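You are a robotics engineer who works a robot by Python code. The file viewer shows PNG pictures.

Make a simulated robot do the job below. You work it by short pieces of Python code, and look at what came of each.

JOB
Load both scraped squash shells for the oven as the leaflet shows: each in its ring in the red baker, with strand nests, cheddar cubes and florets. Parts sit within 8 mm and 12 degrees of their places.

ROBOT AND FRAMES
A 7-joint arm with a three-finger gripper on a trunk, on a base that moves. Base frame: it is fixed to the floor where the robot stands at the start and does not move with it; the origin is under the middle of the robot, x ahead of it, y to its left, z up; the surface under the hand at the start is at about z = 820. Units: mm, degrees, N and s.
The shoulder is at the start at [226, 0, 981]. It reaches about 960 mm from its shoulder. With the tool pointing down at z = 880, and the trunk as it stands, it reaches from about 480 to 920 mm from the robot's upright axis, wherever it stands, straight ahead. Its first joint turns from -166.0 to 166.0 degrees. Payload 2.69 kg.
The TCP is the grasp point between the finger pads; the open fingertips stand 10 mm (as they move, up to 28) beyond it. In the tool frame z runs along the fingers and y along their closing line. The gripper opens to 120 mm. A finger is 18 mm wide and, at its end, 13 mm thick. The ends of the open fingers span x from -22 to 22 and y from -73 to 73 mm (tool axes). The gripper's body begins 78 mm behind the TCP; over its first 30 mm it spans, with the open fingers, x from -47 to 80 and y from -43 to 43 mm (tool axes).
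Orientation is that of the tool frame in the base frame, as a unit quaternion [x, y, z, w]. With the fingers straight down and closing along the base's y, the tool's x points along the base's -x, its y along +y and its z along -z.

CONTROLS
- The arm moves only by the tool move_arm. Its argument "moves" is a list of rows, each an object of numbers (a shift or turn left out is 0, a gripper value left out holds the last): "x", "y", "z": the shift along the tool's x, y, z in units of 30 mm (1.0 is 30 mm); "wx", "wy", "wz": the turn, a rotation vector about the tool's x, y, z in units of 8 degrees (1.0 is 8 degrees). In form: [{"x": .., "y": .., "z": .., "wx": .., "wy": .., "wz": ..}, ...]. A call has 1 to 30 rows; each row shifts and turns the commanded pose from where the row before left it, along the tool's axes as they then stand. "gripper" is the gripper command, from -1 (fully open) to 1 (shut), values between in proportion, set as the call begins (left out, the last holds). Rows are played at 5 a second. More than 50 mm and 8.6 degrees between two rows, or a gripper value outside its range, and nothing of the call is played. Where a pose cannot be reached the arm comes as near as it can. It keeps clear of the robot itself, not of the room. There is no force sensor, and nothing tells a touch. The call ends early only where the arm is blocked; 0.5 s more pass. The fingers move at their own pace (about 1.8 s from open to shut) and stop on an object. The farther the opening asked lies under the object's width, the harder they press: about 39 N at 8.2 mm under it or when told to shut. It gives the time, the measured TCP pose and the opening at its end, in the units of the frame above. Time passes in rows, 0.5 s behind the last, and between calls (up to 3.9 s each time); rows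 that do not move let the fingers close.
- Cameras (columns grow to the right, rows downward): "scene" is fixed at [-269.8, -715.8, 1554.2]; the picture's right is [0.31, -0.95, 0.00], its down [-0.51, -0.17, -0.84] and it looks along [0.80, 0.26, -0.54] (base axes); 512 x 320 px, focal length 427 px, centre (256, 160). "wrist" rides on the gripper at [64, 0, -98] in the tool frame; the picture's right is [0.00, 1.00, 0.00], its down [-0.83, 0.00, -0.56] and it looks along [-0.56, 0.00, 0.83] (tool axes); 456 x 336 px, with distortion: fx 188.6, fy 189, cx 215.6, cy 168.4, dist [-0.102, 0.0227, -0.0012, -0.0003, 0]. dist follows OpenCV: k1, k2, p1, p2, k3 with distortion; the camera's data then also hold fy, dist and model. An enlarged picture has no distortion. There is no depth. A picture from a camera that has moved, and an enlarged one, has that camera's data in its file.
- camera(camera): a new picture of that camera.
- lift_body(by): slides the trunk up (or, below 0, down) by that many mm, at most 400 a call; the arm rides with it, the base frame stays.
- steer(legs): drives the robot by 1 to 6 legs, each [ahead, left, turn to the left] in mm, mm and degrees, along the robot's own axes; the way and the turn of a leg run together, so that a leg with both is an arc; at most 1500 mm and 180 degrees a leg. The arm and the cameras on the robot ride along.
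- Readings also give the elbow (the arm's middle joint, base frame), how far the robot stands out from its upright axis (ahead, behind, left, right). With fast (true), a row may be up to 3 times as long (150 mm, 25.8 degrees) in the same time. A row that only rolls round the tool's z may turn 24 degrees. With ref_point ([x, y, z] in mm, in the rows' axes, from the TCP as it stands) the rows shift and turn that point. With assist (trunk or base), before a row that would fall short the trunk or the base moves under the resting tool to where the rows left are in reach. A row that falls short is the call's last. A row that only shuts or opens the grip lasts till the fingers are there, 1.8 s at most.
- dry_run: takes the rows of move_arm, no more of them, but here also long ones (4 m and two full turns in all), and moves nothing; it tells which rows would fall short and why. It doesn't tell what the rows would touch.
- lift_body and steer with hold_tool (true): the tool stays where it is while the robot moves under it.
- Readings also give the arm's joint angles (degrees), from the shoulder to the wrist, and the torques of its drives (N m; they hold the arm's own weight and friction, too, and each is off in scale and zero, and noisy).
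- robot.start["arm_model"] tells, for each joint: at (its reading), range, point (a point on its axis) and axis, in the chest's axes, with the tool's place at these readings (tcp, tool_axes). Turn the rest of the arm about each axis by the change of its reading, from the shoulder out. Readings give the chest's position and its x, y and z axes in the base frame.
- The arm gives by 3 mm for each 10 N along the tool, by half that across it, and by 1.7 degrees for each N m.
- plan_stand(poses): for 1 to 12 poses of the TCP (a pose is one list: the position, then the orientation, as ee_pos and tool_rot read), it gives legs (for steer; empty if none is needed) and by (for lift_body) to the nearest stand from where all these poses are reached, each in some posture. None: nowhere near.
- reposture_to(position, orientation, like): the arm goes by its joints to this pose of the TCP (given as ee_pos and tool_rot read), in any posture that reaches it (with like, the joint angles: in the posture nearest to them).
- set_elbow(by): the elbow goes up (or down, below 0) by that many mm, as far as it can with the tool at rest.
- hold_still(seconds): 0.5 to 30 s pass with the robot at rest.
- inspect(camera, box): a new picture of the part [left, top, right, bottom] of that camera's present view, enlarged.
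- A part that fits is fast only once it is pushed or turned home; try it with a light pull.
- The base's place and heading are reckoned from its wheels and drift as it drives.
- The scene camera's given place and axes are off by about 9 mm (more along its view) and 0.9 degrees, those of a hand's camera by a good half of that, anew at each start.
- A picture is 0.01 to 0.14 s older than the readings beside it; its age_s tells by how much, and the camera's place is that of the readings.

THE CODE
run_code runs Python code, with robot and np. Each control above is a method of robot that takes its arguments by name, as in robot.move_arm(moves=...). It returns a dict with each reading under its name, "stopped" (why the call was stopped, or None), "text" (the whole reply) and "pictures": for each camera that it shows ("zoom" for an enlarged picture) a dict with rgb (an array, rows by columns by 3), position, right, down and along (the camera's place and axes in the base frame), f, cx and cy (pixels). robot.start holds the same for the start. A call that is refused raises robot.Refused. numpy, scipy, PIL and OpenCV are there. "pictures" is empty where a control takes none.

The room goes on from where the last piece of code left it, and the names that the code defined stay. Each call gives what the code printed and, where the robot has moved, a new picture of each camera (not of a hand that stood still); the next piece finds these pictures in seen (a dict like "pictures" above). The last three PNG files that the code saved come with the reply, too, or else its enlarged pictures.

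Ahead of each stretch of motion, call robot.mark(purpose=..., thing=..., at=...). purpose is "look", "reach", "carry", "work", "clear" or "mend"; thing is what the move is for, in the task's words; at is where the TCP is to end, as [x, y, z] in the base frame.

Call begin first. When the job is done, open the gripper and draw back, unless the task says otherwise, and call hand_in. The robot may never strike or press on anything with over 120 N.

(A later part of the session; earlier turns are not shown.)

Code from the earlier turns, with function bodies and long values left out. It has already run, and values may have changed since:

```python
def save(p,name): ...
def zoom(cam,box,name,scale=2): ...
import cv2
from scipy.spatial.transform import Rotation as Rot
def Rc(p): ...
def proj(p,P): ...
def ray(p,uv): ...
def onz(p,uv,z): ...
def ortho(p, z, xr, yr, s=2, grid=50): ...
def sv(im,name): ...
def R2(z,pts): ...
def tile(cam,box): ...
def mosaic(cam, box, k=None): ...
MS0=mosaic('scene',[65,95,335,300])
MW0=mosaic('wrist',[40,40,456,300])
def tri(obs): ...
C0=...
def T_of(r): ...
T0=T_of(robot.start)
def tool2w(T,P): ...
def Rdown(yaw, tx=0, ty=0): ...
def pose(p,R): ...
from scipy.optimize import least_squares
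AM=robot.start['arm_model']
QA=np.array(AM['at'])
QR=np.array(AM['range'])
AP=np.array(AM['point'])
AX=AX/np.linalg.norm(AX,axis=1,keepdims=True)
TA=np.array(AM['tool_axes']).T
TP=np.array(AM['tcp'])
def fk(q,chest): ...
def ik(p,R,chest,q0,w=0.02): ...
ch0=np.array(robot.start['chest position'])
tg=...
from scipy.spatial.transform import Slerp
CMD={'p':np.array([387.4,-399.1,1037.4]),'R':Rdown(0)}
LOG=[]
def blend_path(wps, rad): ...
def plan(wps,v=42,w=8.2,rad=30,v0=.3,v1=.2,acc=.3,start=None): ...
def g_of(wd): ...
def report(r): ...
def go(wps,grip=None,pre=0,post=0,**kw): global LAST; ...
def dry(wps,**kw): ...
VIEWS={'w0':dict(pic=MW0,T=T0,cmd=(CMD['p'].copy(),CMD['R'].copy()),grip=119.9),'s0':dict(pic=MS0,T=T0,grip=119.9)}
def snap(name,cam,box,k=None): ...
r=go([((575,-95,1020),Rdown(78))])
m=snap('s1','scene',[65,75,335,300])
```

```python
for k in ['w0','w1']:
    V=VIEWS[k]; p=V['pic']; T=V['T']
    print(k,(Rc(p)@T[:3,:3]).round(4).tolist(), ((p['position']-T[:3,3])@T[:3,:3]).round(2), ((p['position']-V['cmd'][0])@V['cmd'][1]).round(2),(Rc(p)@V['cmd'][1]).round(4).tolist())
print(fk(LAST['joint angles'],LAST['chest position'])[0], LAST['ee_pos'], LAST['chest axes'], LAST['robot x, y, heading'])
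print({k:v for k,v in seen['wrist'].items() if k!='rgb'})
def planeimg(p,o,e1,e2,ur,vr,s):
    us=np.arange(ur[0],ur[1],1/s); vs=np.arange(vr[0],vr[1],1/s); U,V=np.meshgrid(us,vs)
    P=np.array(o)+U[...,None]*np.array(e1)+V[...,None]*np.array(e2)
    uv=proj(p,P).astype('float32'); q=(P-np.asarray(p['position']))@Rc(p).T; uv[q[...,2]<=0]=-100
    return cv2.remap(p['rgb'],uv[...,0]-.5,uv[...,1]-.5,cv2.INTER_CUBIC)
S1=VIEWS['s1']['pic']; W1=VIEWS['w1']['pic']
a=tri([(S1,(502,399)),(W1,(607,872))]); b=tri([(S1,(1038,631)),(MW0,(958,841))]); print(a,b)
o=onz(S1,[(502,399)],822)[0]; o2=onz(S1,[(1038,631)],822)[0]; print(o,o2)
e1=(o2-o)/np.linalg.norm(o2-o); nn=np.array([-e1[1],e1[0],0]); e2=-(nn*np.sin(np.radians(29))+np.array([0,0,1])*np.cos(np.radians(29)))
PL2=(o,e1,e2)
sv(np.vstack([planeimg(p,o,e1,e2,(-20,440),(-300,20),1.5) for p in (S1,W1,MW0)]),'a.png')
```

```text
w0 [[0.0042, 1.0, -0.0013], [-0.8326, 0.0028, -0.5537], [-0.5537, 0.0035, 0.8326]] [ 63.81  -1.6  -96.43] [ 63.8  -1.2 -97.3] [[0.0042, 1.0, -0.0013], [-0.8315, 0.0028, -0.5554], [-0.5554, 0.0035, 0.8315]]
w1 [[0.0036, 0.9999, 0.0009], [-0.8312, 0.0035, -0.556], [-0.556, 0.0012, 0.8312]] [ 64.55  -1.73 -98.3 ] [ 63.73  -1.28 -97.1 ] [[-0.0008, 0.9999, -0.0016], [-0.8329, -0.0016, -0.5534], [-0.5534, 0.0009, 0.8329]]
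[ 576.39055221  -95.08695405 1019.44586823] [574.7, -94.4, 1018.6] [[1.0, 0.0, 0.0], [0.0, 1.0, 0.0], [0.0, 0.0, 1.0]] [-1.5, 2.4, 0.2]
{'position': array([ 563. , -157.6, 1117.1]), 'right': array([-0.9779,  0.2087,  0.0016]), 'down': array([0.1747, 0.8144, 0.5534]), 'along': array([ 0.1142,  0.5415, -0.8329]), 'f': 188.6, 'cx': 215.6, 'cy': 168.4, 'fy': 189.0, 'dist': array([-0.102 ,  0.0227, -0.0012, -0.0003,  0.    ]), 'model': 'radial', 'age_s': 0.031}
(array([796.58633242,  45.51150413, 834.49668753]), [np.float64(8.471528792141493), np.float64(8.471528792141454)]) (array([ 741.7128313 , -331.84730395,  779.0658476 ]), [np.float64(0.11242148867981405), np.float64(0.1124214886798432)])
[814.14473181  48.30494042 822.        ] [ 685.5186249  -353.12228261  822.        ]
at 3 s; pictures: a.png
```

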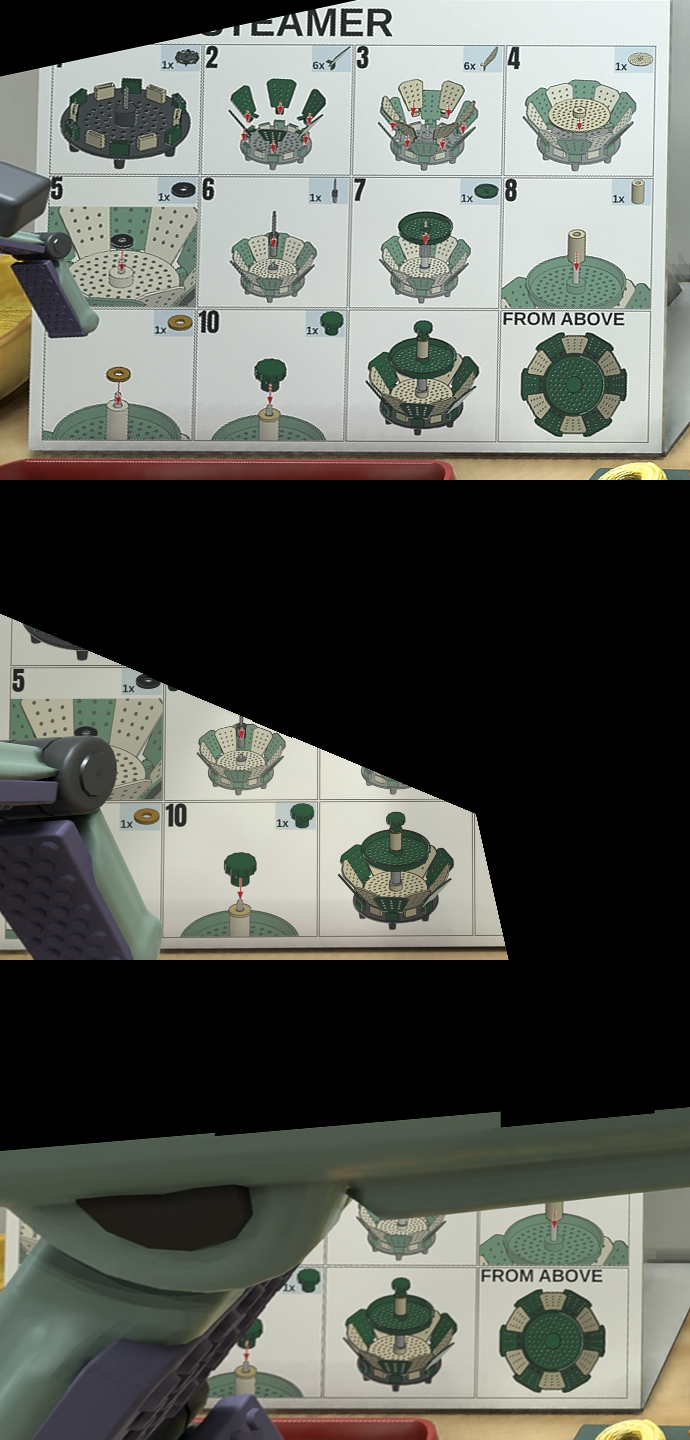

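```python
def gray(im): return cv2.cvtColor(im,cv2.COLOR_RGB2GRAY).astype('float32')
def planematch(pa,pb,pl,ur,vr,s=2,half=14,search=30,thr=.8,n=60,mind=16,ransac=1.2):
    o,e1,e2=[np.array(x,float) for x in pl]
    A=planeimg(pa,o,e1,e2,ur,vr,s); B=planeimg(pb,o,e1,e2,ur,vr,s)
    ga=cv2.GaussianBlur(gray(A),(0,0),1.); gb=cv2.GaussianBlur(gray(B),(0,0),1.)
    def run(gb,search):
        c=cv2.goodFeaturesToTrack(ga,n*3,.02,mind*s/2,blockSize=9)
        h=int(half*s); sr=int(search*s); M=[]
        for x,y in c[:,0].round().astype(int):
            if x<h or y<h or x>=ga.shape[1]-h or y>=ga.shape[0]-h: continue
            t=ga[y-h:y+h+1,x-h:x+h+1]
            if t.min()<1: continue
            x0,y0=max(0,x-h-sr),max(0,y-h-sr); w=gb[y0:y+h+sr+1,x0:x+h+sr+1]
            r=cv2.matchTemplate(w,t,cv2.TM_CCOEFF_NORMED); _,mx,_,(i,j)=cv2.minMaxLoc(r)
            if mx<thr or i in(0,r.shape[1]-1) or j in(0,r.shape[0]-1): continue
            di=.5*(r[j,i-1]-r[j,i+1])/(r[j,i-1]-2*r[j,i]+r[j,i+1]); dj=.5*(r[j-1,i]-r[j+1,i])/(r[j-1,i]-2*r[j,i]+r[j+1,i])
            M.append((x,y,x0+i+di+h,y0+j+dj+h))
        return np.array(M,float)
    M=run(gb,search)
    if len(M)<5: print('few',len(M)); return [],[]
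    H,inl=cv2.estimateAffine2D(M[:,:2],M[:,2:],ransacReprojThreshold=2.5*s)
    gb2=cv2.warpAffine(gb,H,ga.shape[::-1],flags=cv2.INTER_CUBIC|cv2.WARP_INVERSE_MAP)
    M=run(gb2,4); M[:,2:]=np.c_[M[:,2:],np.ones(len(M))]@H.T
    H2,inl=cv2.findHomography(M[:,:2],M[:,2:],cv2.RANSAC,ransac); M=M[inl[:,0]>0][:n]
    f=lambda m:o+(ur[0]+m[:,:1]/s)*e1+(vr[0]+m[:,1:2]/s)*e2
    print(len(M),'matches; mean shift',((M[:,2:]-M[:,:2]).mean(0)/s).round(1))
    return proj(pa,f(M[:,:2])),proj(pb,f(M[:,2:]))
TR=[]  # tracks: dict(obs=[(view,uv)],sig,tag)
def addm(va,vb,ab,tag,sig=.7):
    for a,b in zip(*ab): TR.append(dict(obs=[(va,a),(vb,b)],sig=sig,tag=tag))
addm('s1','w1',planematch(S1,W1,PL2,(0,420),(-280,0),n=40),'leaf2')
addm('s1','w0',planematch(S1,MW0,PL2,(0,420),(-280,0),n=30,thr=.75),'leaf2')
addm('w1','w0',planematch(W1,MW0,PL2,(0,420),(-280,0),n=15,thr=.75),'leaf2')
EX,EY=np.array([1.,0,0]),np.array([0,1.,0])
addm('s1','w0',planematch(S1,MW0,((0,0,822),EX,EY),(310,490),(-620,-440),n=25,half=10,search=14,thr=.7),'disc')
def crop(p,c,h,k=6,marks=[],name=None,grid=10):
    x0,y0=int(c[0]-h),int(c[1]-h)
    M=np.array([[k,0,-x0*k+(k-1)/2],[0,k,-y0*k+(k-1)/2]],float)
    im=cv2.warpAffine(p['rgb'],M,(int(2*h*k),int(2*h*k)),flags=cv2.INTER_CUBIC)
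    if grid:
        for x in range(-(-x0//grid)*grid,x0+2*h,grid):
            cv2.line(im,(int((x-x0)*k),0),(int((x-x0)*k),6),(255,0,255),1)
            if (x//grid)%2==0: cv2.putText(im,str(x),(int((x-x0)*k)-12,18),0,.38,(255,0,255),1)
        for y in range(-(-y0//grid)*grid,y0+2*h,grid):
            cv2.line(im,(0,int((y-y0)*k)),(6,int((y-y0)*k)),(255,0,255),1)
            if (y//grid)%2==0: cv2.putText(im,str(y),(8,int((y-y0)*k)+4),0,.38,(255,0,255),1)
    for m in marks:
        cv2.drawMarker(im,(int((m[0]-x0)*k),int((m[1]-y0)*k)),(255,0,0),cv2.MARKER_CROSS,9,1)
    return im
sv(np.vstack([np.hstack([crop(S1,(365,345),80,5),crop(S1,(555,235),80,5)]),np.hstack([crop(MS0,(720,480),80,5),crop(MS0,(1065,530),80,5)])]),'a.png')
```

```text
Traceback (most recent call last):
  File "code16", line 32, in <module>
    addm('s1','w1',planematch(S1,W1,PL2,(0,420),(-280,0),n=40),'leaf2')
                   ~~~~~~~~~~^^^^^^^^^^^^^^^^^^^^^^^^^^^^^^^^^
  File "code16", line 22, in planematch
    H,inl=cv2.estimateAffine2D(M[:,:2],M[:,2:],ransacReprojThreshold=2.5*s)
          ~~~~~~~~~~~~~~~~~~~~^^^^^^^^^^^^^^^^^^^^^^^^^^^^^^^^^^^^^^^^^^^^^
cv2.error: OpenCV(4.12.0) /io/opencv/modules/calib3d/src/ptsetreg.cpp:1022: error: (-215:Assertion failed) count >= 0 && to.checkVector(2) == count in function 'estimateAffine2D'
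at 3 s; pictures: none, as the robot has not moved
```

```python
def planematch(pa,pb,pl,ur,vr,s=2,half=14,search=30,thr=.8,n=60,mind=16,ransac=1.2):
    o,e1,e2=[np.array(x,float) for x in pl]
    A=planeimg(pa,o,e1,e2,ur,vr,s); B=planeimg(pb,o,e1,e2,ur,vr,s)
    ga=cv2.GaussianBlur(gray(A),(0,0),1.); gb=cv2.GaussianBlur(gray(B),(0,0),1.)
    def run(gb,search):
        c=cv2.goodFeaturesToTrack(ga,n*6,.01,mind*s/2,blockSize=9)
        h=int(half*s); sr=int(search*s); M=[]
        for x,y in c[:,0].round().astype(int):
            if x<h or y<h or x>=ga.shape[1]-h or y>=ga.shape[0]-h: continue
            t=ga[y-h:y+h+1,x-h:x+h+1]
            if t.min()<1: continue
            x0,y0=max(0,x-h-sr),max(0,y-h-sr); w=gb[y0:y+h+sr+1,x0:x+h+sr+1]
            r=cv2.matchTemplate(w,t,cv2.TM_CCOEFF_NORMED); _,mx,_,(i,j)=cv2.minMaxLoc(r)
            if mx<thr or i in(0,r.shape[1]-1) or j in(0,r.shape[0]-1): continue
            di=.5*(r[j,i-1]-r[j,i+1])/(r[j,i-1]-2*r[j,i]+r[j,i+1]); dj=.5*(r[j-1,i]-r[j+1,i])/(r[j-1,i]-2*r[j,i]+r[j+1,i])
            M.append((x,y,x0+i+di+h,y0+j+dj+h))
        return np.array(M,float)
    cc=np.ascontiguousarray
    M=run(gb,search)
    if len(M)<5: print('few',len(M)); return [],[]
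    H,inl=cv2.estimateAffine2D(cc(M[:,:2]),cc(M[:,2:]),ransacReprojThreshold=2.5*s)
    gb2=cv2.warpAffine(gb,H,ga.shape[::-1],flags=cv2.INTER_CUBIC|cv2.WARP_INVERSE_MAP)
    M=run(gb2,4)
    if len(M)<5: print('few',len(M)); return [],[]
    M[:,2:]=np.c_[M[:,2:],np.ones(len(M))]@H.T
    H2,inl=cv2.findHomography(cc(M[:,:2]),cc(M[:,2:]),cv2.RANSAC,ransac); M=M[inl[:,0]>0][:n]
    f=lambda m:o+(ur[0]+m[:,:1]/s)*e1+(vr[0]+m[:,1:2]/s)*e2
    print(len(M),'matches; mean shift',((M[:,2:]-M[:,:2]).mean(0)/s).round(1))
    return proj(pa,f(M[:,:2])),proj(pb,f(M[:,2:]))
TR=[]
addm('s1','w1',planematch(S1,W1,PL2,(0,420),(-280,0),n=40),'leaf2')
addm('s1','w0',planematch(S1,MW0,PL2,(0,420),(-280,0),n=30,thr=.75),'leaf2')
addm('w1','w0',planematch(W1,MW0,PL2,(0,420),(-280,0),n=15,thr=.75),'leaf2')
EX,EY=np.array([1.,0,0]),np.array([0,1.,0])
addm('s1','w0',planematch(S1,MW0,((0,0,822),EX,EY),(310,490),(-620,-440),n=25,half=14,search=14,thr=.7),'disc')
def crop(p,c,h,k=6,marks=[],name=None,grid=10):
    x0,y0=int(c[0]-h),int(c[1]-h)
    M=np.array([[k,0,-x0*k+(k-1)/2],[0,k,-y0*k+(k-1)/2]],float)
    im=cv2.warpAffine(p['rgb'],M,(int(2*h*k),int(2*h*k)),flags=cv2.INTER_CUBIC)
    if grid:
        for x in range(-(-x0//grid)*grid,x0+2*h,grid):
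            cv2.line(im,(int((x-x0)*k),0),(int((x-x0)*k),6),(255,0,255),1)
            if (x//grid)%2==0: cv2.putText(im,str(x),(int((x-x0)*k)-12,18),0,.38,(255,0,255),1)
        for y in range(-(-y0//grid)*grid,y0+2*h,grid):
            cv2.line(im,(0,int((y-y0)*k)),(6,int((y-y0)*k)),(255,0,255),1)
            if (y//grid)%2==0: cv2.putText(im,str(y),(8,int((y-y0)*k)+4),0,.38,(255,0,255),1)
    for m in marks:
        cv2.drawMarker(im,(int((m[0]-x0)*k),int((m[1]-y0)*k)),(255,0,0),cv2.MARKER_CROSS,9,1)
    return im
def gam(im,g=.6): return (255*(im/255.)**g).astype('uint8')
sv(gam(np.vstack([np.hstack([crop(S1,(365,345),80,5),crop(S1,(555,235),80,5)]),np.hstack([crop(MS0,(720,480),80,5),crop(MS0,(1065,530),80,5)])])),'a.png')
```

```text
40 matches; mean shift [-19.9   8.4]
30 matches; mean shift [-14.6  -2.2]
15 matches; mean shift [  3.1 -10.7]
25 matches; mean shift [11.8 12.5]
at 3 s; pictures: a.png
```

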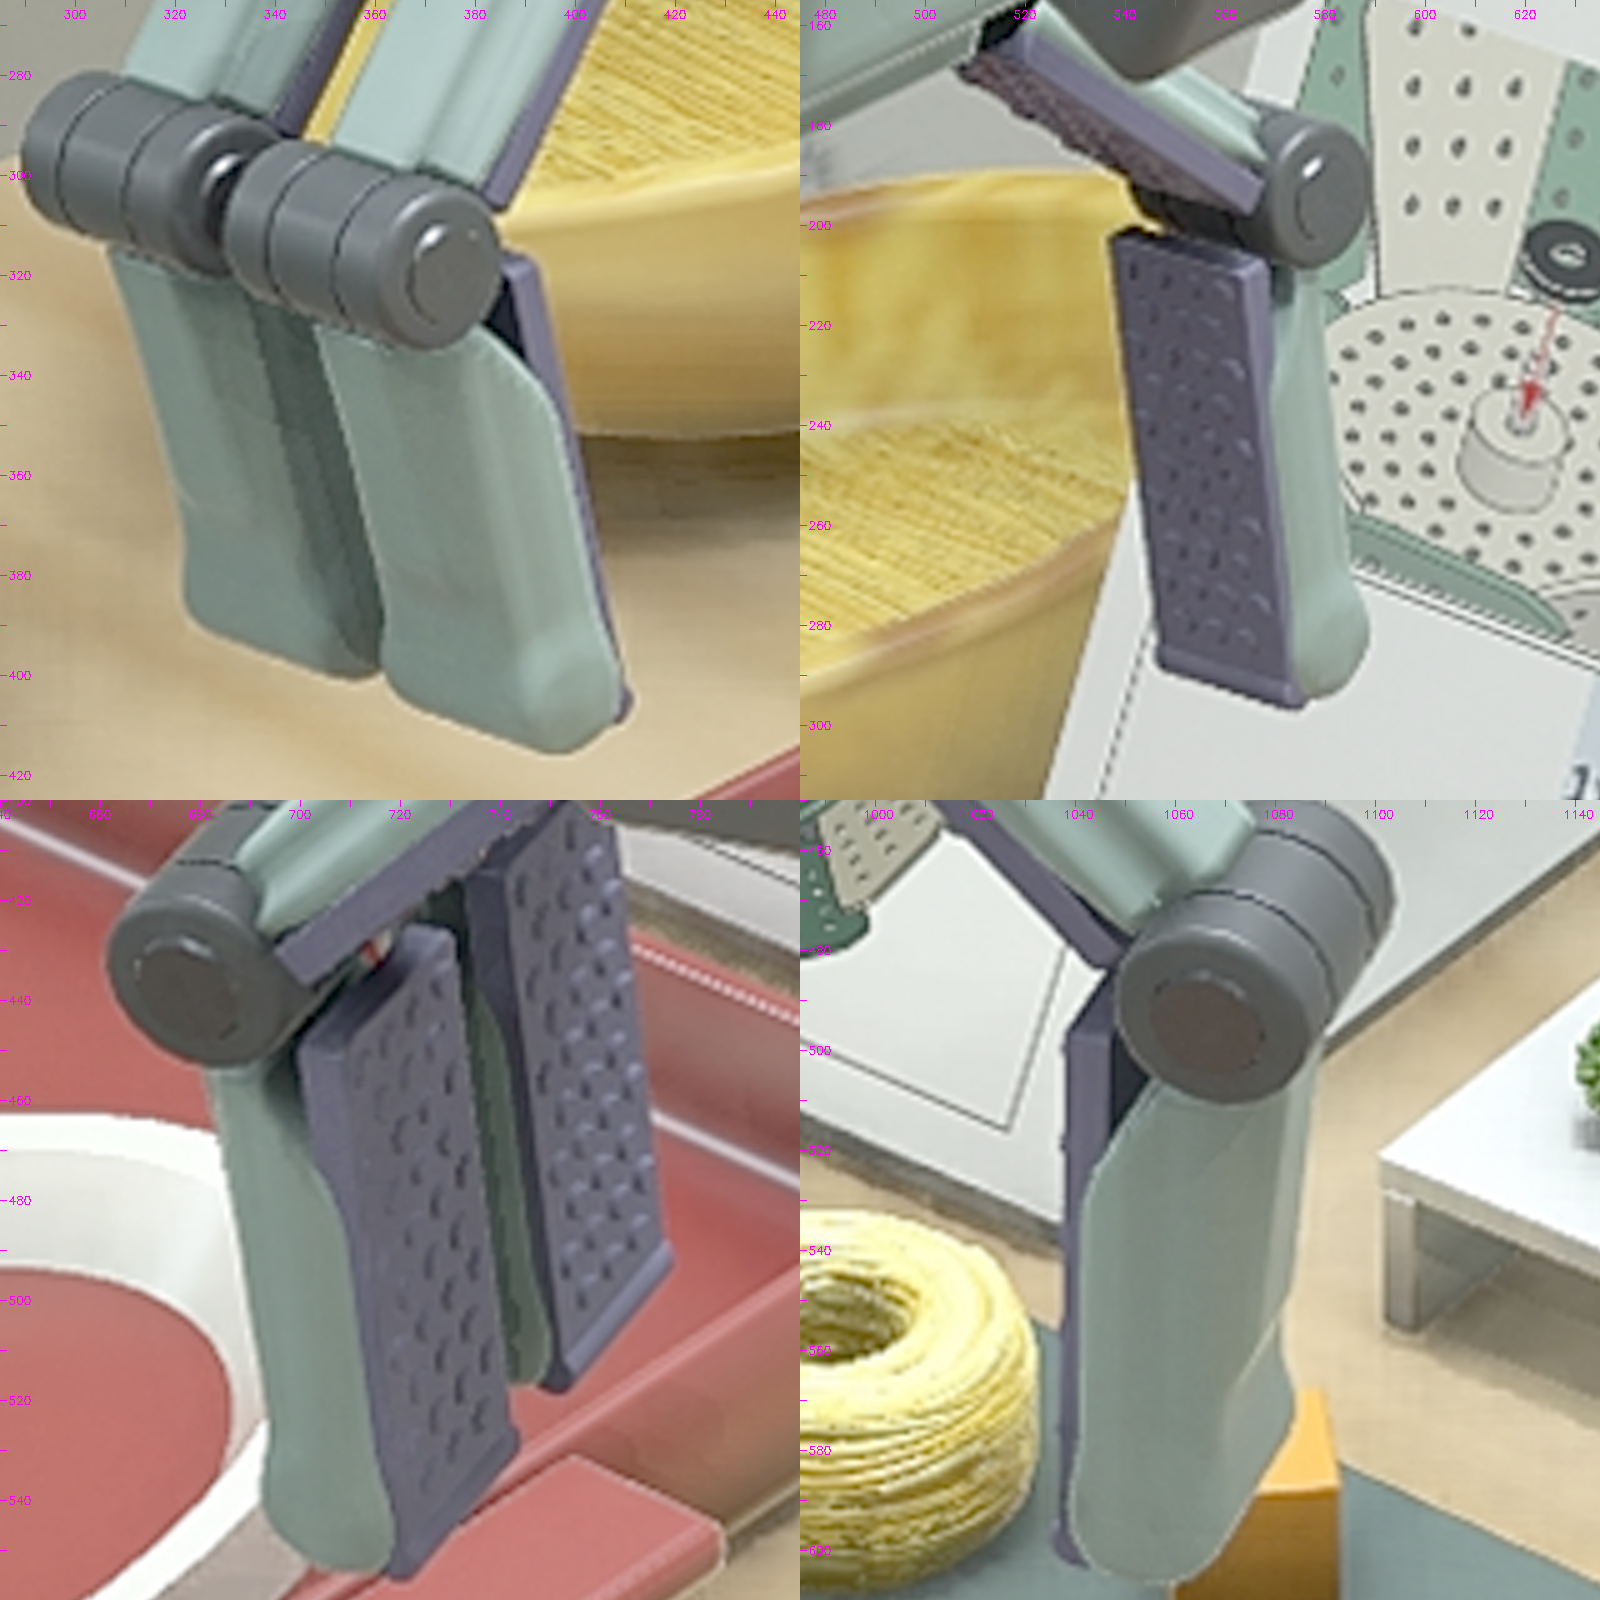

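```python
sv(gam(np.vstack([np.hstack([crop(W1,(610,745),80,5),crop(W1,(1360,745),133,3)[:798,:798].copy() if False else crop(W1,(1370,690),80,5)]),np.hstack([crop(W1,(320,920),80,5),crop(W1,(1720,840),80,5)])])),'a.png')
sv(gam(crop(W1,(1340,810),80,5)),'b.png')
```

```text
at 3 s; pictures: a.png, b.png
```

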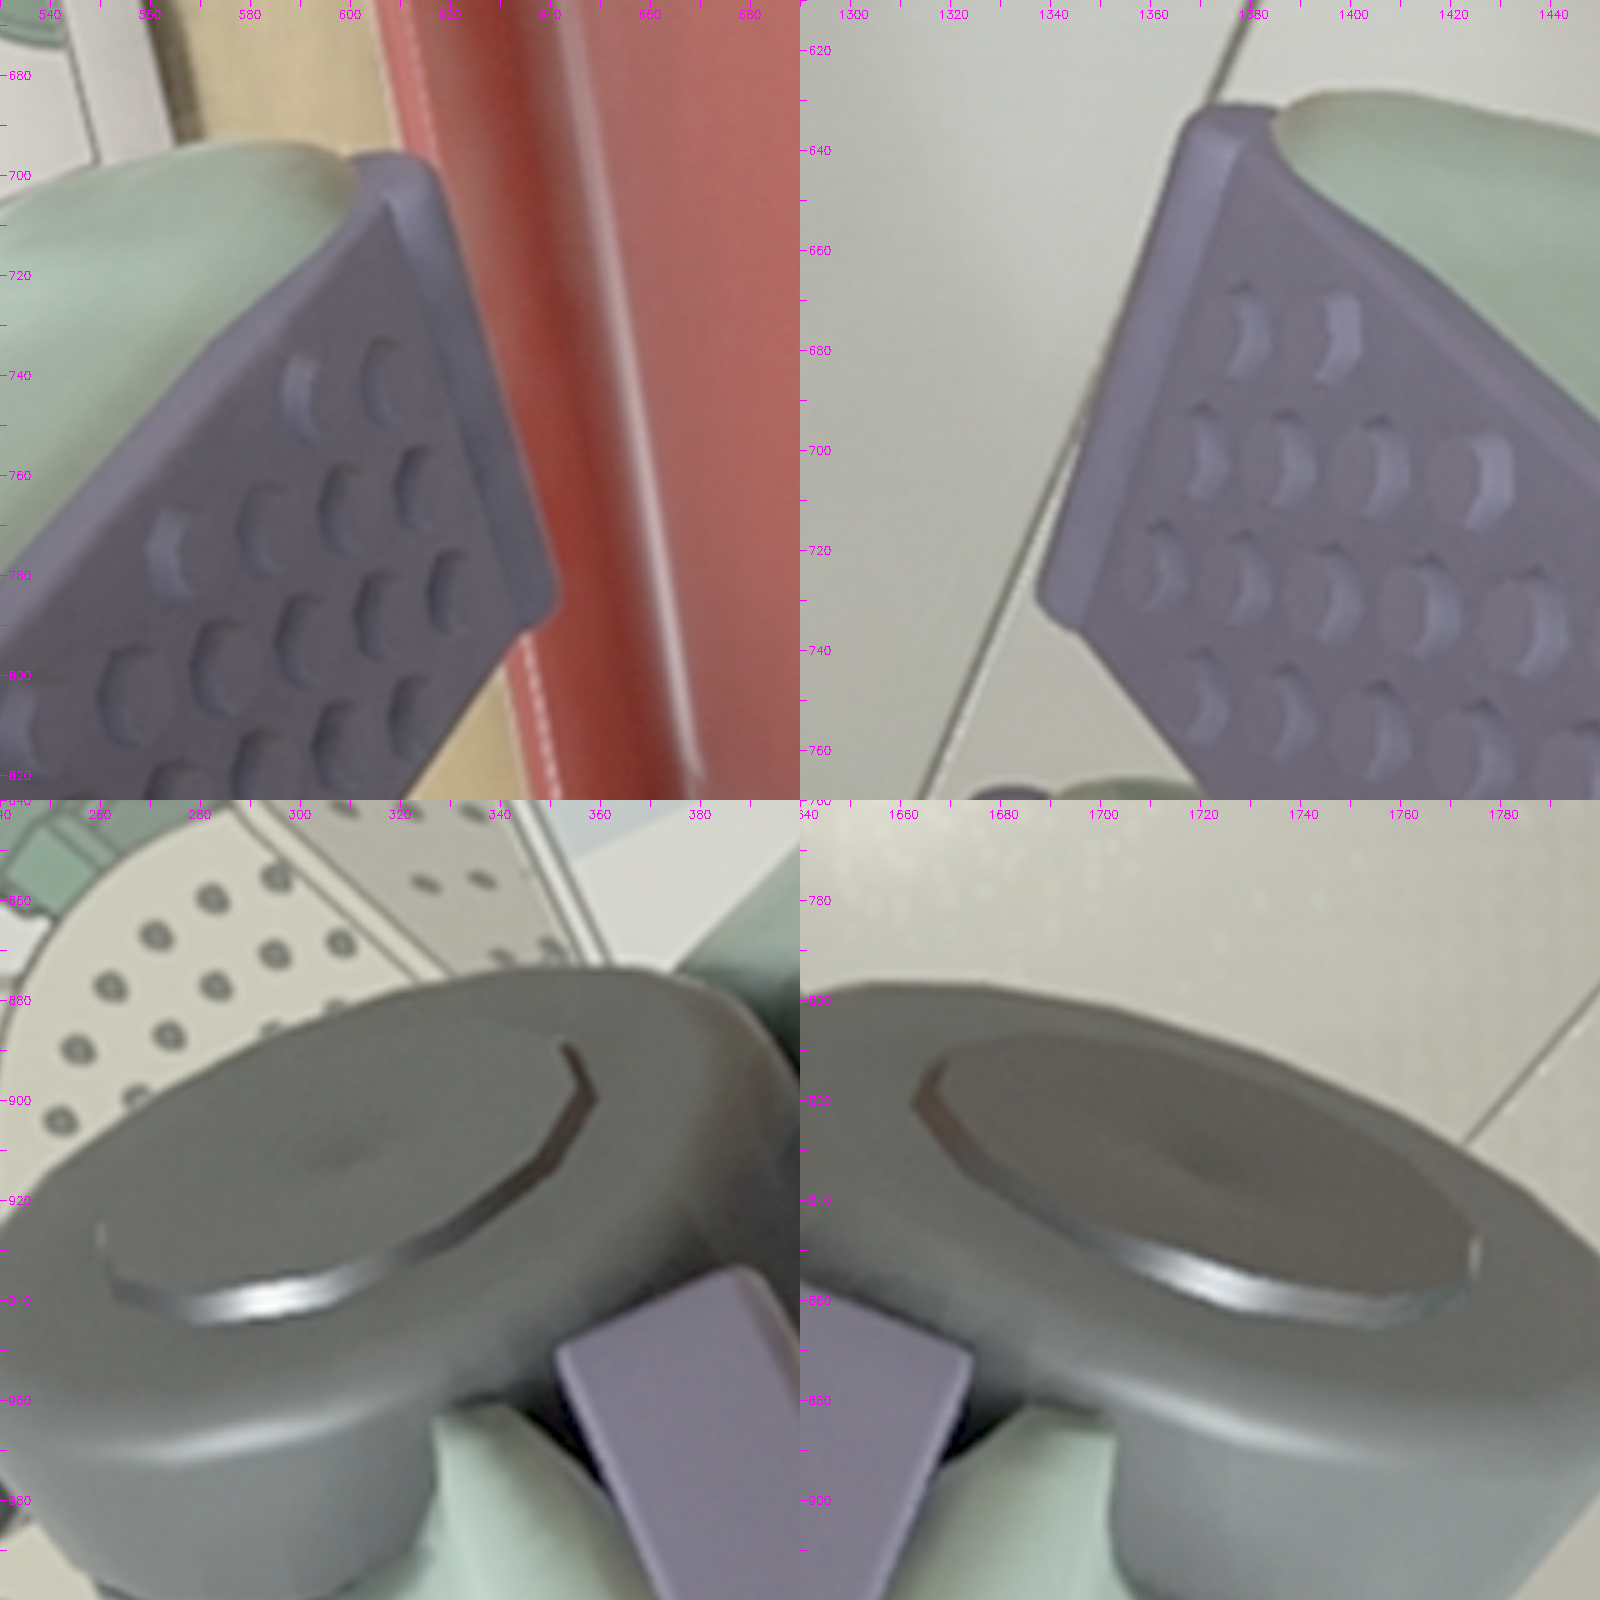

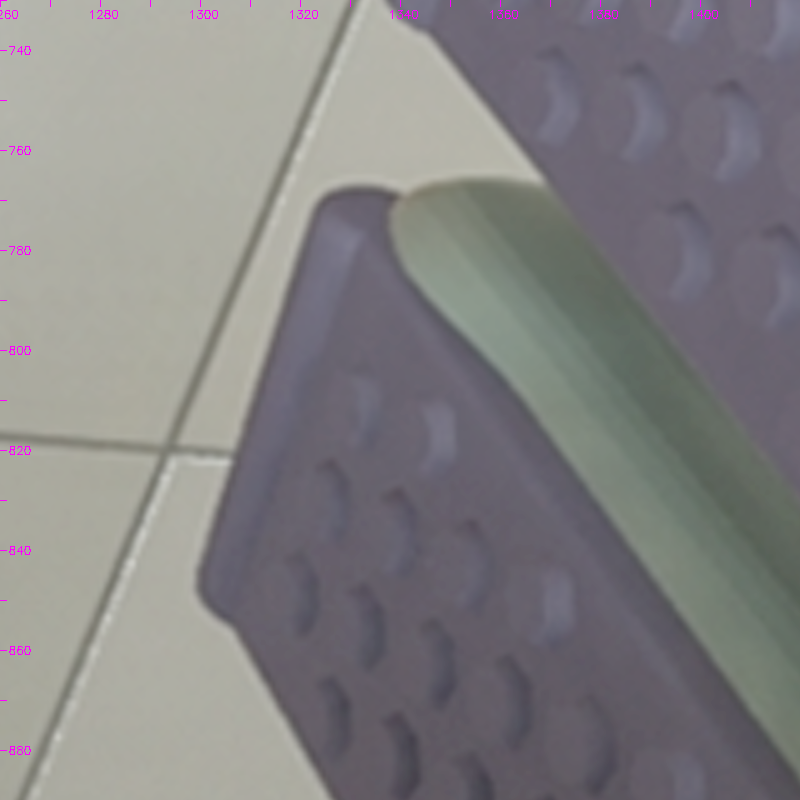

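```python
def Tcam(p):
    T=np.eye(4); U,_,Vt=np.linalg.svd(Rc(p).T); T[:3,:3]=U@Vt; T[:3,3]=p['position']; return T
# given mount (camera in tool), from the commanded / read poses
MG=np.eye(4); MG[:3,3]=[63.8,-1.3,-97.3]
_r=np.array([[0.003,1,-0.0003],[-0.8319,0.0022,-0.5549],[-0.5549,0.0022,0.8319]]).T; U,_,Vt=np.linalg.svd(_r); MG[:3,:3]=U@Vt
def Ttool(p): return Tcam(p)@np.linalg.inv(MG)
VIEWS['w0']['Tt']=VIEWS['s0']['Tt']=Ttool(MW0); VIEWS['w1']['Tt']=VIEWS['s1']['Tt']=Ttool(W1)
def dT(x):
    T=np.eye(4); T[:3,:3]=Rot.from_rotvec(np.radians(x[:3])).as_matrix(); T[:3,3]=x[3:6]; return T
CAL={'scene':np.zeros(6),'wrist':np.zeros(6)}
def fix(p,cal=None,cam=None):
    cal=cal or CAL; cam=cam or p.get('cam'); T=Tcam(p)@dT(cal[cam]); q=dict(p)
    q['position']=T[:3,3]; q['right'],q['down'],q['along']=T[:3,0],T[:3,1],T[:3,2]; return q
# finger features: (view, kind, finger centre x, side, end, uv)
FF=[('w1','k',0,-1,1,(309,910.4)),('w1','k',13,1,1,(1721,832.6)),('w1','l',0,-1,1,(612,701.4)),('w1','l',0,-1,-1,(636.4,785.6)),
('w1','l',13,1,1,(1372.4,636.6)),('w1','l',13,1,-1,(1342.6,729.6)),('w1','l',-13,1,1,(1328.6,772.6)),('w1','l',-13,1,-1,(1304.4,849)),
('s1','k',13,1,1,(373,319.4)),('s0','k',13,1,1,(675.6,437.6)),('s1','k',0,-1,1,(579.8,194.6)),('s0','k',0,-1,1,(1066.6,495)),
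('s1','l',0,-1,1,(574.6,294.6)),('s1','l',0,-1,-1,(548,287)),('s0','l',13,1,1,(720.4,553.6)),('s0','l',13,1,-1,(742,528.5)),('s0','l',-13,1,1,(752.6,515)),('s0','l',-13,1,-1,(773,491.5)),('s1','l',13,1,1,(410,405.6)),('s0','l',0,-1,1,(1038,598.5))]
FP0=np.array([7.5,60,9,10,68,-35,1.]); FPS=np.array([1,.7,.8,3,5,10,.03])
def fpt(fp,kind,c,side,end):
    h,y,z=fp[:3] if kind=='l' else fp[3:6]
    return np.array([c*fp[6]+end*h,side*y,z])
for k in ['whub','gpin','ypin','tube']: TR.append(dict(obs=[('s0',np.array(C0[k][0])+.5),('w0',np.array(C0[k][1])+.5)],sig=1.2,tag=k))
TR.append(dict(obs=[('s0',np.array((626.5,1092.5))),('w1',np.array((0,0)))],sig=1,tag='floor')); TR.pop()
def solve(verbose=True,ztab=None):
    used=sorted({v for t in TR for v,_ in t['obs']}|{f[0] for f in FF})
    wv=[v for v in used if v[0]=='w']
    def unpack(x):
        cal={'scene':x[:6],'wrist':x[6:12]}; cams={v:fix(VIEWS[v]['pic'],cal) for v in used}; return cal,cams,x[12:19]
    def res(x,ret=False):
        cal,cams,fp=unpack(x); out=[x[:3]/.6,x[3:6]/6,x[6:9]/.35,x[9:12]/3,(fp-FP0)/FPS]
        pts=[]; rr=[]
        for t in TR:
            A=np.zeros((3,3)); b=np.zeros(3)
            for v,uv in t['obs']:
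                c=cams[v]; d=Rc(c).T@np.array([(uv[0]-c['cx'])/c['f'],(uv[1]-c['cy'])/c['f'],1]); d/=np.linalg.norm(d)
                w=1.; M=(np.eye(3)-np.outer(d,d))*w; A+=M; b+=M@c['position']
            X=np.linalg.solve(A,b); pts.append(X)
            rr.append(np.concatenate([(proj(cams[v],X)-uv) for v,uv in t['obs']])/t['sig'])
        out+=rr; fr=[]
        for v,kind,c,side,end,uv in FF:
            fr.append((proj(cams[v],tool2w(VIEWS[v]['Tt'],fpt(fp,kind,c,side,end)))-uv)/(1.5 if v[0]=='w' else 1.))
        out+=fr; pts=np.array(pts)
        for tag,flat,s in PLANES:
            Q=pts[[t['tag']==tag for t in TR]]
            if len(Q)<4: continue
            Q=Q-Q.mean(0)
            if flat: out.append(Q[:,2]/s)
            else:
                nrm=np.linalg.svd(Q,full_matrices=False)[2][2]; nrm=nrm*np.sign(nrm[2]); out.append(Q@nrm/s)
        if ret: return pts,rr,fr
        return np.concatenate(out)
    s=least_squares(res,np.r_[CAL['scene'],CAL['wrist'],FP0],loss='soft_l1',x_scale='jac')
    CAL['scene'],CAL['wrist']=s.x[:6].copy(),s.x[6:12].copy()
    pts,rr,fr=res(s.x,True); sd=np.sqrt(np.diag(np.linalg.inv(s.jac.T@s.jac)))
    print('scene',s.x[:6].round(2),sd[:6].round(2),'\nwrist',s.x[6:12].round(2),sd[6:12].round(2),'\nfinger',s.x[12:].round(2))
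    for tag in sorted({t['tag'] for t in TR}):
        i=[j for j,t in enumerate(TR) if t['tag']==tag]; print(' ',tag,len(i),'rms',np.sqrt(np.mean(np.concatenate([rr[j] for j in i])**2)).round(2),pts[i].mean(0).round(1),pts[i][:,2].std().round(1))
    print(np.round(fr,1).tolist())
    return pts
PLANES=[('leaf2',False,1.),('disc',True,1.)]
pts=solve()
```

```text
scene [ 0.38 -0.65 -0.77 -0.32  3.12 14.85] [0.03 0.05 0.03 0.77 0.88 1.15] 
wrist [ 0.01 -0.23 -0.47  0.71 -4.34 -5.05] [0.03 0.04 0.04 0.13 0.46 0.73] 
finger [  8.53  60.73   9.01  10.22  73.07 -40.63   1.  ]
  disc 25 rms 0.11 [ 380.9 -533.1  823.7] 0.1
  gpin 1 rms 0.21 [ 334.8 -636.   841.5] 0.0
  leaf2 85 rms 0.11 [ 768.1 -182.8  887.8] 29.7
  tube 1 rms 0.35 [ 469.9 -677.2  868.3] 0.0
  whub 1 rms 0.16 [ 395.7 -522.6  834.4] 0.0
  ypin 1 rms 0.04 [ 374.6 -648.3  841.9] 0.0
[[-0.4, 0.4], [-0.2, -0.1], [-0.2, -0.3], [0.1, -0.3], [0.6, -0.6], [0.1, 0.0], [-0.1, 0.6], [-0.3, -0.3], [0.4, 0.8], [0.9, 0.2], [0.4, 0.3], [0.1, -0.2], [-2.2, 0.6], [-1.3, -0.0], [0.6, -0.7], [-0.1, -0.5], [-0.1, 0.3], [-0.5, 0.0], [-0.7, 0.1], [-0.5, 0.1]]
at 3 s; pictures: none, as the robot has not moved
```

```python
from scipy.ndimage import map_coordinates, gaussian_filter1d
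def cam(v): return fix(VIEWS[v]['pic'])
def ell(cx,cy,th,a,b,z,t,tilt=(0,0)):
    # a: half length (along th), b: half width
    L=np.stack([a*np.cos(t),b*np.sin(t),np.zeros_like(t)+0],-1)
    R=(Rot.from_euler('z',th,degrees=True)*Rot.from_rotvec(np.radians([tilt[0],tilt[1],0]))).as_matrix()
    return L@R.T+np.array([cx,cy,z])
def edges(p,uv,nrm,sr,chan,sign=0,mn=3):
    s=np.arange(-sr,sr+.01,.5); Q=uv[:,None,:]+s[None,:,None]*nrm[:,None,:]
    tg=np.stack([-nrm[:,1],nrm[:,0]],1); pr=0
    for o in (-1.5,0,1.5):
        Q2=Q+o*tg[:,None,:]
        pr=pr+np.stack([map_coordinates(chan[...,c],[Q2[...,1]-.5,Q2[...,0]-.5],order=1,mode='nearest') for c in range(chan.shape[2])],-1)/3
    g=gaussian_filter1d(pr,2,axis=1,order=1)*2
    g=np.linalg.norm(g,axis=2) if sign==0 else sign*g[...,0]
    gw=g*np.exp(-.5*(s/sr)**2)[None]
    j=np.clip(gw.argmax(1),1,len(s)-2); i=np.arange(len(j))
    den=g[i,j-1]-2*g[i,j]+g[i,j+1]; d=np.clip(.5*(g[i,j-1]-g[i,j+1])/np.where(abs(den)<1e-6,-1e-6,den),-1,1)
    ok=(g[i,j]>mn)&(j>1)&(j<len(s)-2)
    return uv+(s[j]+d*.5)[:,None]*nrm,ok
def fitcurves(x0,curves,srs=(10,5,3),prior=None,show=None,mn=3):
    # curves: list of (camera, fn(x,t)->3D, t, chanfn, sign)
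    x=np.array(x0,float); chans=[c[3](c[0]['rgb'].astype('float32')) for c in curves]
    for sr in srs:
        D=[]
        for (p,fn,t,_,sign),ch in zip(curves,chans):
            uv=proj(p,fn(x,t)); tg=proj(p,fn(x,t+1e-3))-uv; tg/=np.linalg.norm(tg,axis=1,keepdims=True); n=np.stack([-tg[:,1],tg[:,0]],1)
            e,ok=edges(p,uv,n,sr,ch,sign,mn); ok&=(uv[:,0]>3)&(uv[:,1]>3)&(uv[:,0]<p['rgb'].shape[1]-3)&(uv[:,1]<p['rgb'].shape[0]-3)
            D.append((p,fn,t[ok],e[ok],n[ok]))
        def res(x):
            r=[((proj(p,fn(x,t))-e)*n).sum(1) for p,fn,t,e,n in D]
            if prior: r.append(prior(x))
            return np.concatenate(r)
        s=least_squares(res,x,loss='cauchy',f_scale=max(.8,sr/4)); x=s.x
    print('fit',x.round(2),'n',[len(d[2]) for d in D],'med',[round(float(np.median(abs(((proj(p,fn(x,t))-e)*n).sum(1)))),2) if len(t) else None for p,fn,t,e,n in D])
    if show:
        ims=[]
        for p in {id(c[0]):c[0] for c in curves}.values():
            ims.append(overlay(p,[c[1](x,c[2]) for c in curves if c[0] is p]))
        sv(stack(ims),show)
    return x
def overlay(p,Ps,size=900,pad=30,col=(255,0,255),box=None):
    uv=[proj(p,P) for P in Ps]; al=np.vstack(uv)
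    H,W=p['rgb'].shape[:2]
    x0,y0=np.maximum(al.min(0)-pad,0).astype(int); x1,y1=np.minimum(al.max(0)+pad,(W,H)).astype(int)
    if box: x0,y0,x1,y1=box
    k=size/max(x1-x0,y1-y0); im=cv2.resize(p['rgb'][y0:y1,x0:x1],None,fx=k,fy=k,interpolation=cv2.INTER_CUBIC)
    cols=[(255,0,255),(0,0,255),(0,255,255),(255,0,0),(0,255,0)]
    for i,u in enumerate(uv):
        for a in u: cv2.circle(im,(int(((a[0]-x0)*k-.5)*8),int(((a[1]-y0)*k-.5)*8)),12,cols[i%5],-1,cv2.LINE_AA,3)
    return im
def stack(ims,maxw=1850):
    rows=[[]]
    for im in ims:
        if sum(i.shape[1] for i in rows[-1])+im.shape[1]>maxw and rows[-1]: rows.append([])
        rows[-1].append(im)
    out=[]
    for r in rows:
        h=max(i.shape[0] for i in r); out.append(np.hstack([np.pad(i,((0,h-i.shape[0]),(0,0),(0,0))) for i in r]))
    w=max(o.shape[1] for o in out); return np.vstack([np.pad(o,((0,0),(0,w-o.shape[1]),(0,0))) for o in out])
RGB=lambda im:im
cs,cw=cam('s1'),cam('w1')
sv(stack([ortho(cs,840,(450,850),(-250,150),2.2),ortho(cw,840,(450,850),(-250,150),2.2)]),'a.png')
m=snap('s1b','scene',[25,100,120,175]); 
sv(stack([ortho(cam('s1b'),875,(560,1040),(20,380),2.2),ortho(cw,875,(560,1040),(20,380),2.2)]),'b.png')
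```

```text
at 3 s; pictures: a.png, b.png
```

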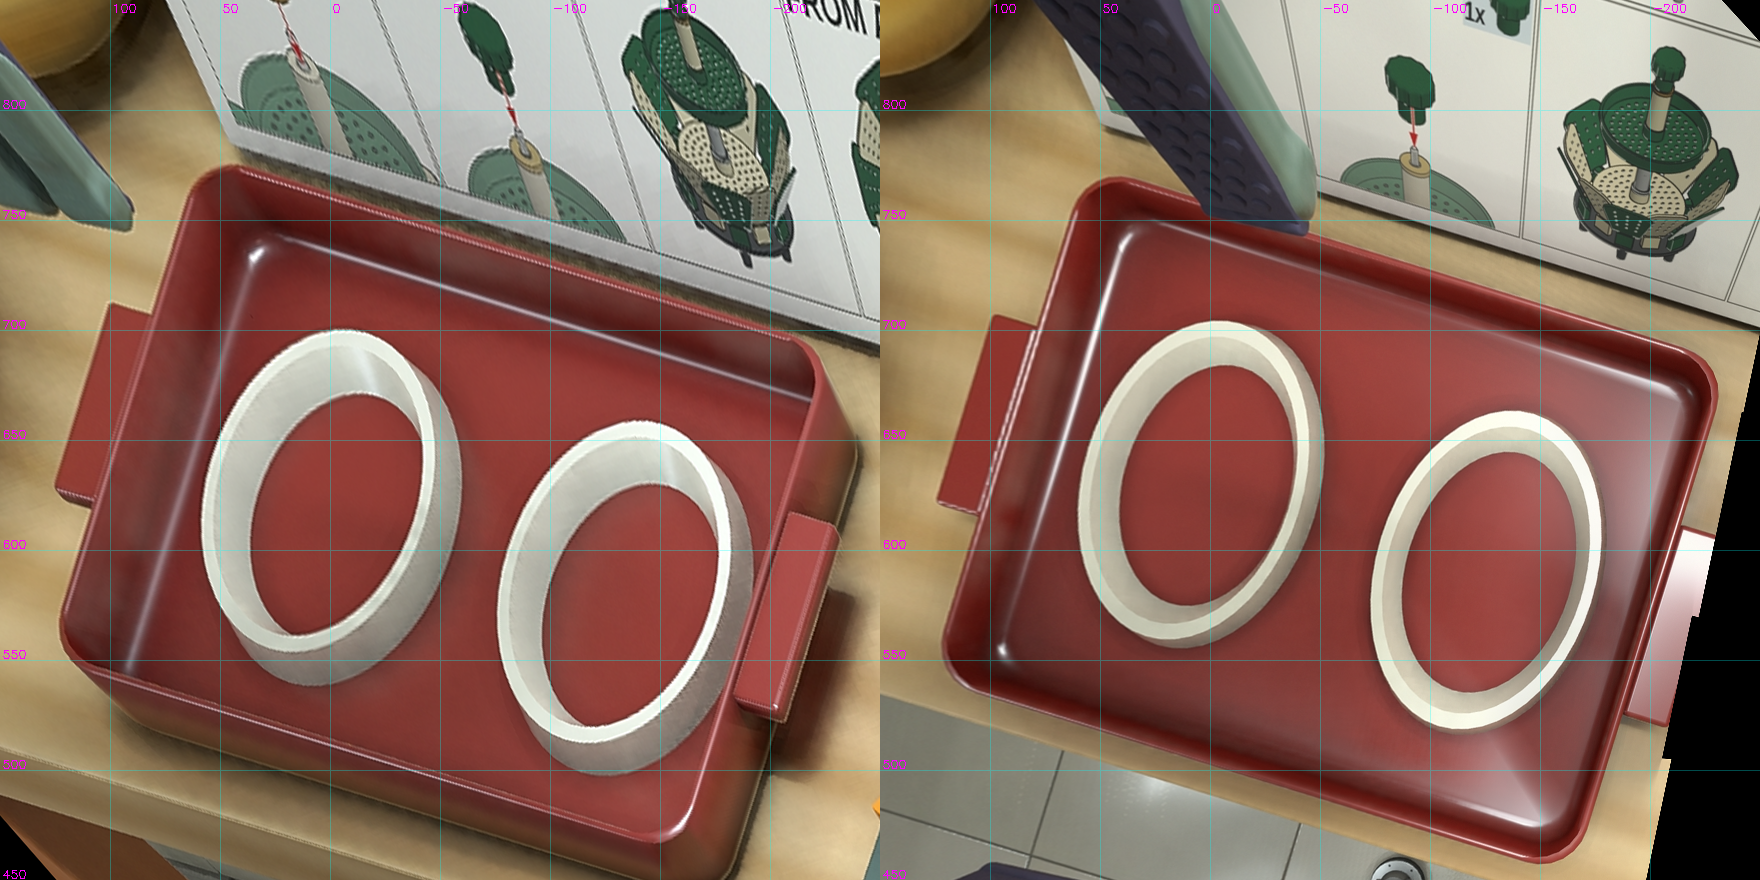

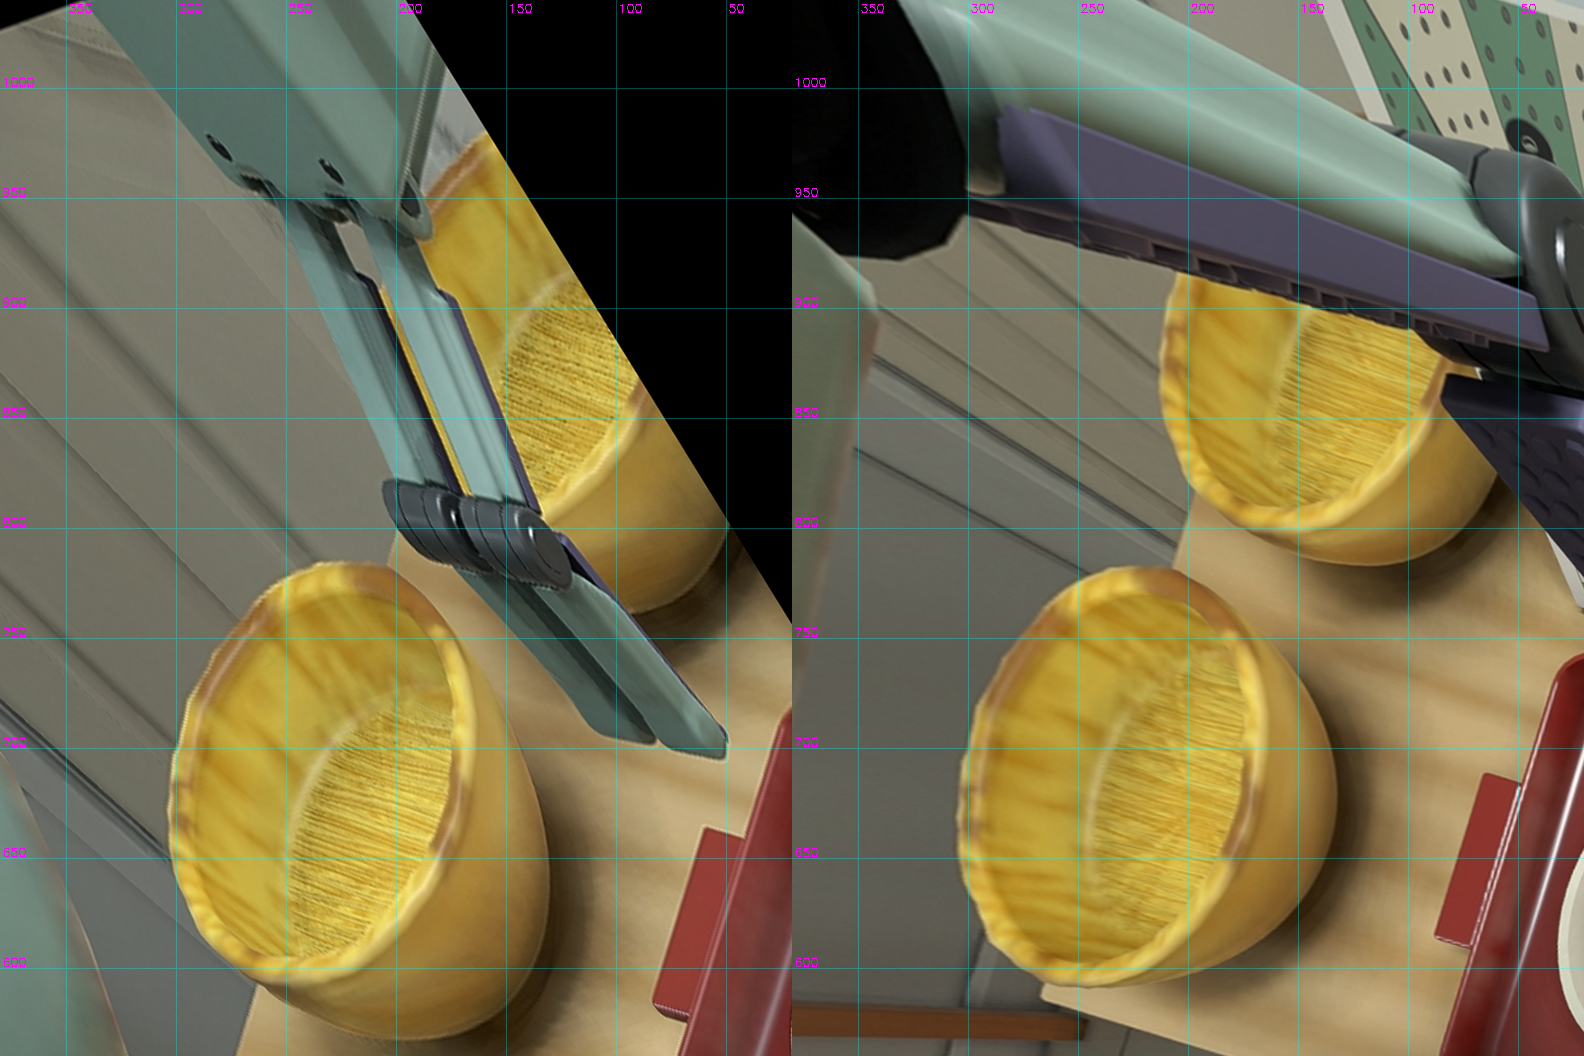

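```python
tt=np.linspace(0,2*np.pi,90,endpoint=False)
def arc(a,b,n=30): return np.radians(np.linspace(a,b,n))
def ringc(x,i):
    th=np.radians(x[2]); s=(1 if i==0 else -1)*x[3]/2
    return x[0]-np.sin(th)*s, x[1]+np.cos(th)*s
# x: cx,cy,th,spacing,ztop,ao,bo,ai,bi,zb,ab,bb
cur=[]
for c in (cs,cw):
    for i in (0,1):
        cur.append((c,lambda x,t,i=i:ell(*ringc(x,i),x[2],x[5],x[6],x[4],t),tt,RGB,0))
        cur.append((c,lambda x,t,i=i:ell(*ringc(x,i),x[2],x[7],x[8],x[4],t),tt if c is cw else arc(150,330,45),RGB,0))
        cur.append((c,lambda x,t,i=i:ell(*ringc(x,i),x[2],x[9+1],x[9+2],x[9],t),(tt if i==1 else arc(0,180)) if c is cw else arc(-10,130),RGB,0))
XR=fitcurves([611,-57,-16.7,140,839,75,50,68,45,826,59,39],cur,srs=(7,4,3),show='a.png')
print(ringc(XR,0),ringc(XR,1))
for nm,a,b in [('handle R near',(657,734),None),('handle L',(226,507),(978,927)),('handle L far',(353,441),(805,917)),('handle R near2',(660,726),(1093,30))]:
    if b: print(nm,tri([(cs,a),(cw,b)]))
```

```text
fit [612.49 -56.91 -17.09 141.59 835.01  75.45  50.86  67.91  45.73 824.96
  59.05  39.75] n [90, 45, 30, 90, 45, 30, 90, 90, 30, 90, 90, 90] med [0.15, 0.08, 0.1, 0.14, 0.12, 0.06, 0.1, 0.08, 0.05, 0.11, 0.1, 0.06]
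(np.float64(633.2945808941461), np.float64(10.760170316380155)) (np.float64(591.6881879017844), np.float64(-124.57940156485436))
handle L (array([619.29381719, 116.43166501, 845.37135396]), [np.float64(0.19630628472922004), np.float64(0.19630628472909908)])
handle L far (array([704.00236244,  92.39777006, 845.26931219]), [np.float64(0.3956368146927635), np.float64(0.3956368146926896)])
handle R near2 (array([ 521.97059995, -206.58054505,  846.58432283]), [np.float64(0.2089871930636259), np.float64(0.20898719306354405)])
at 3 s; pictures: a.png
```

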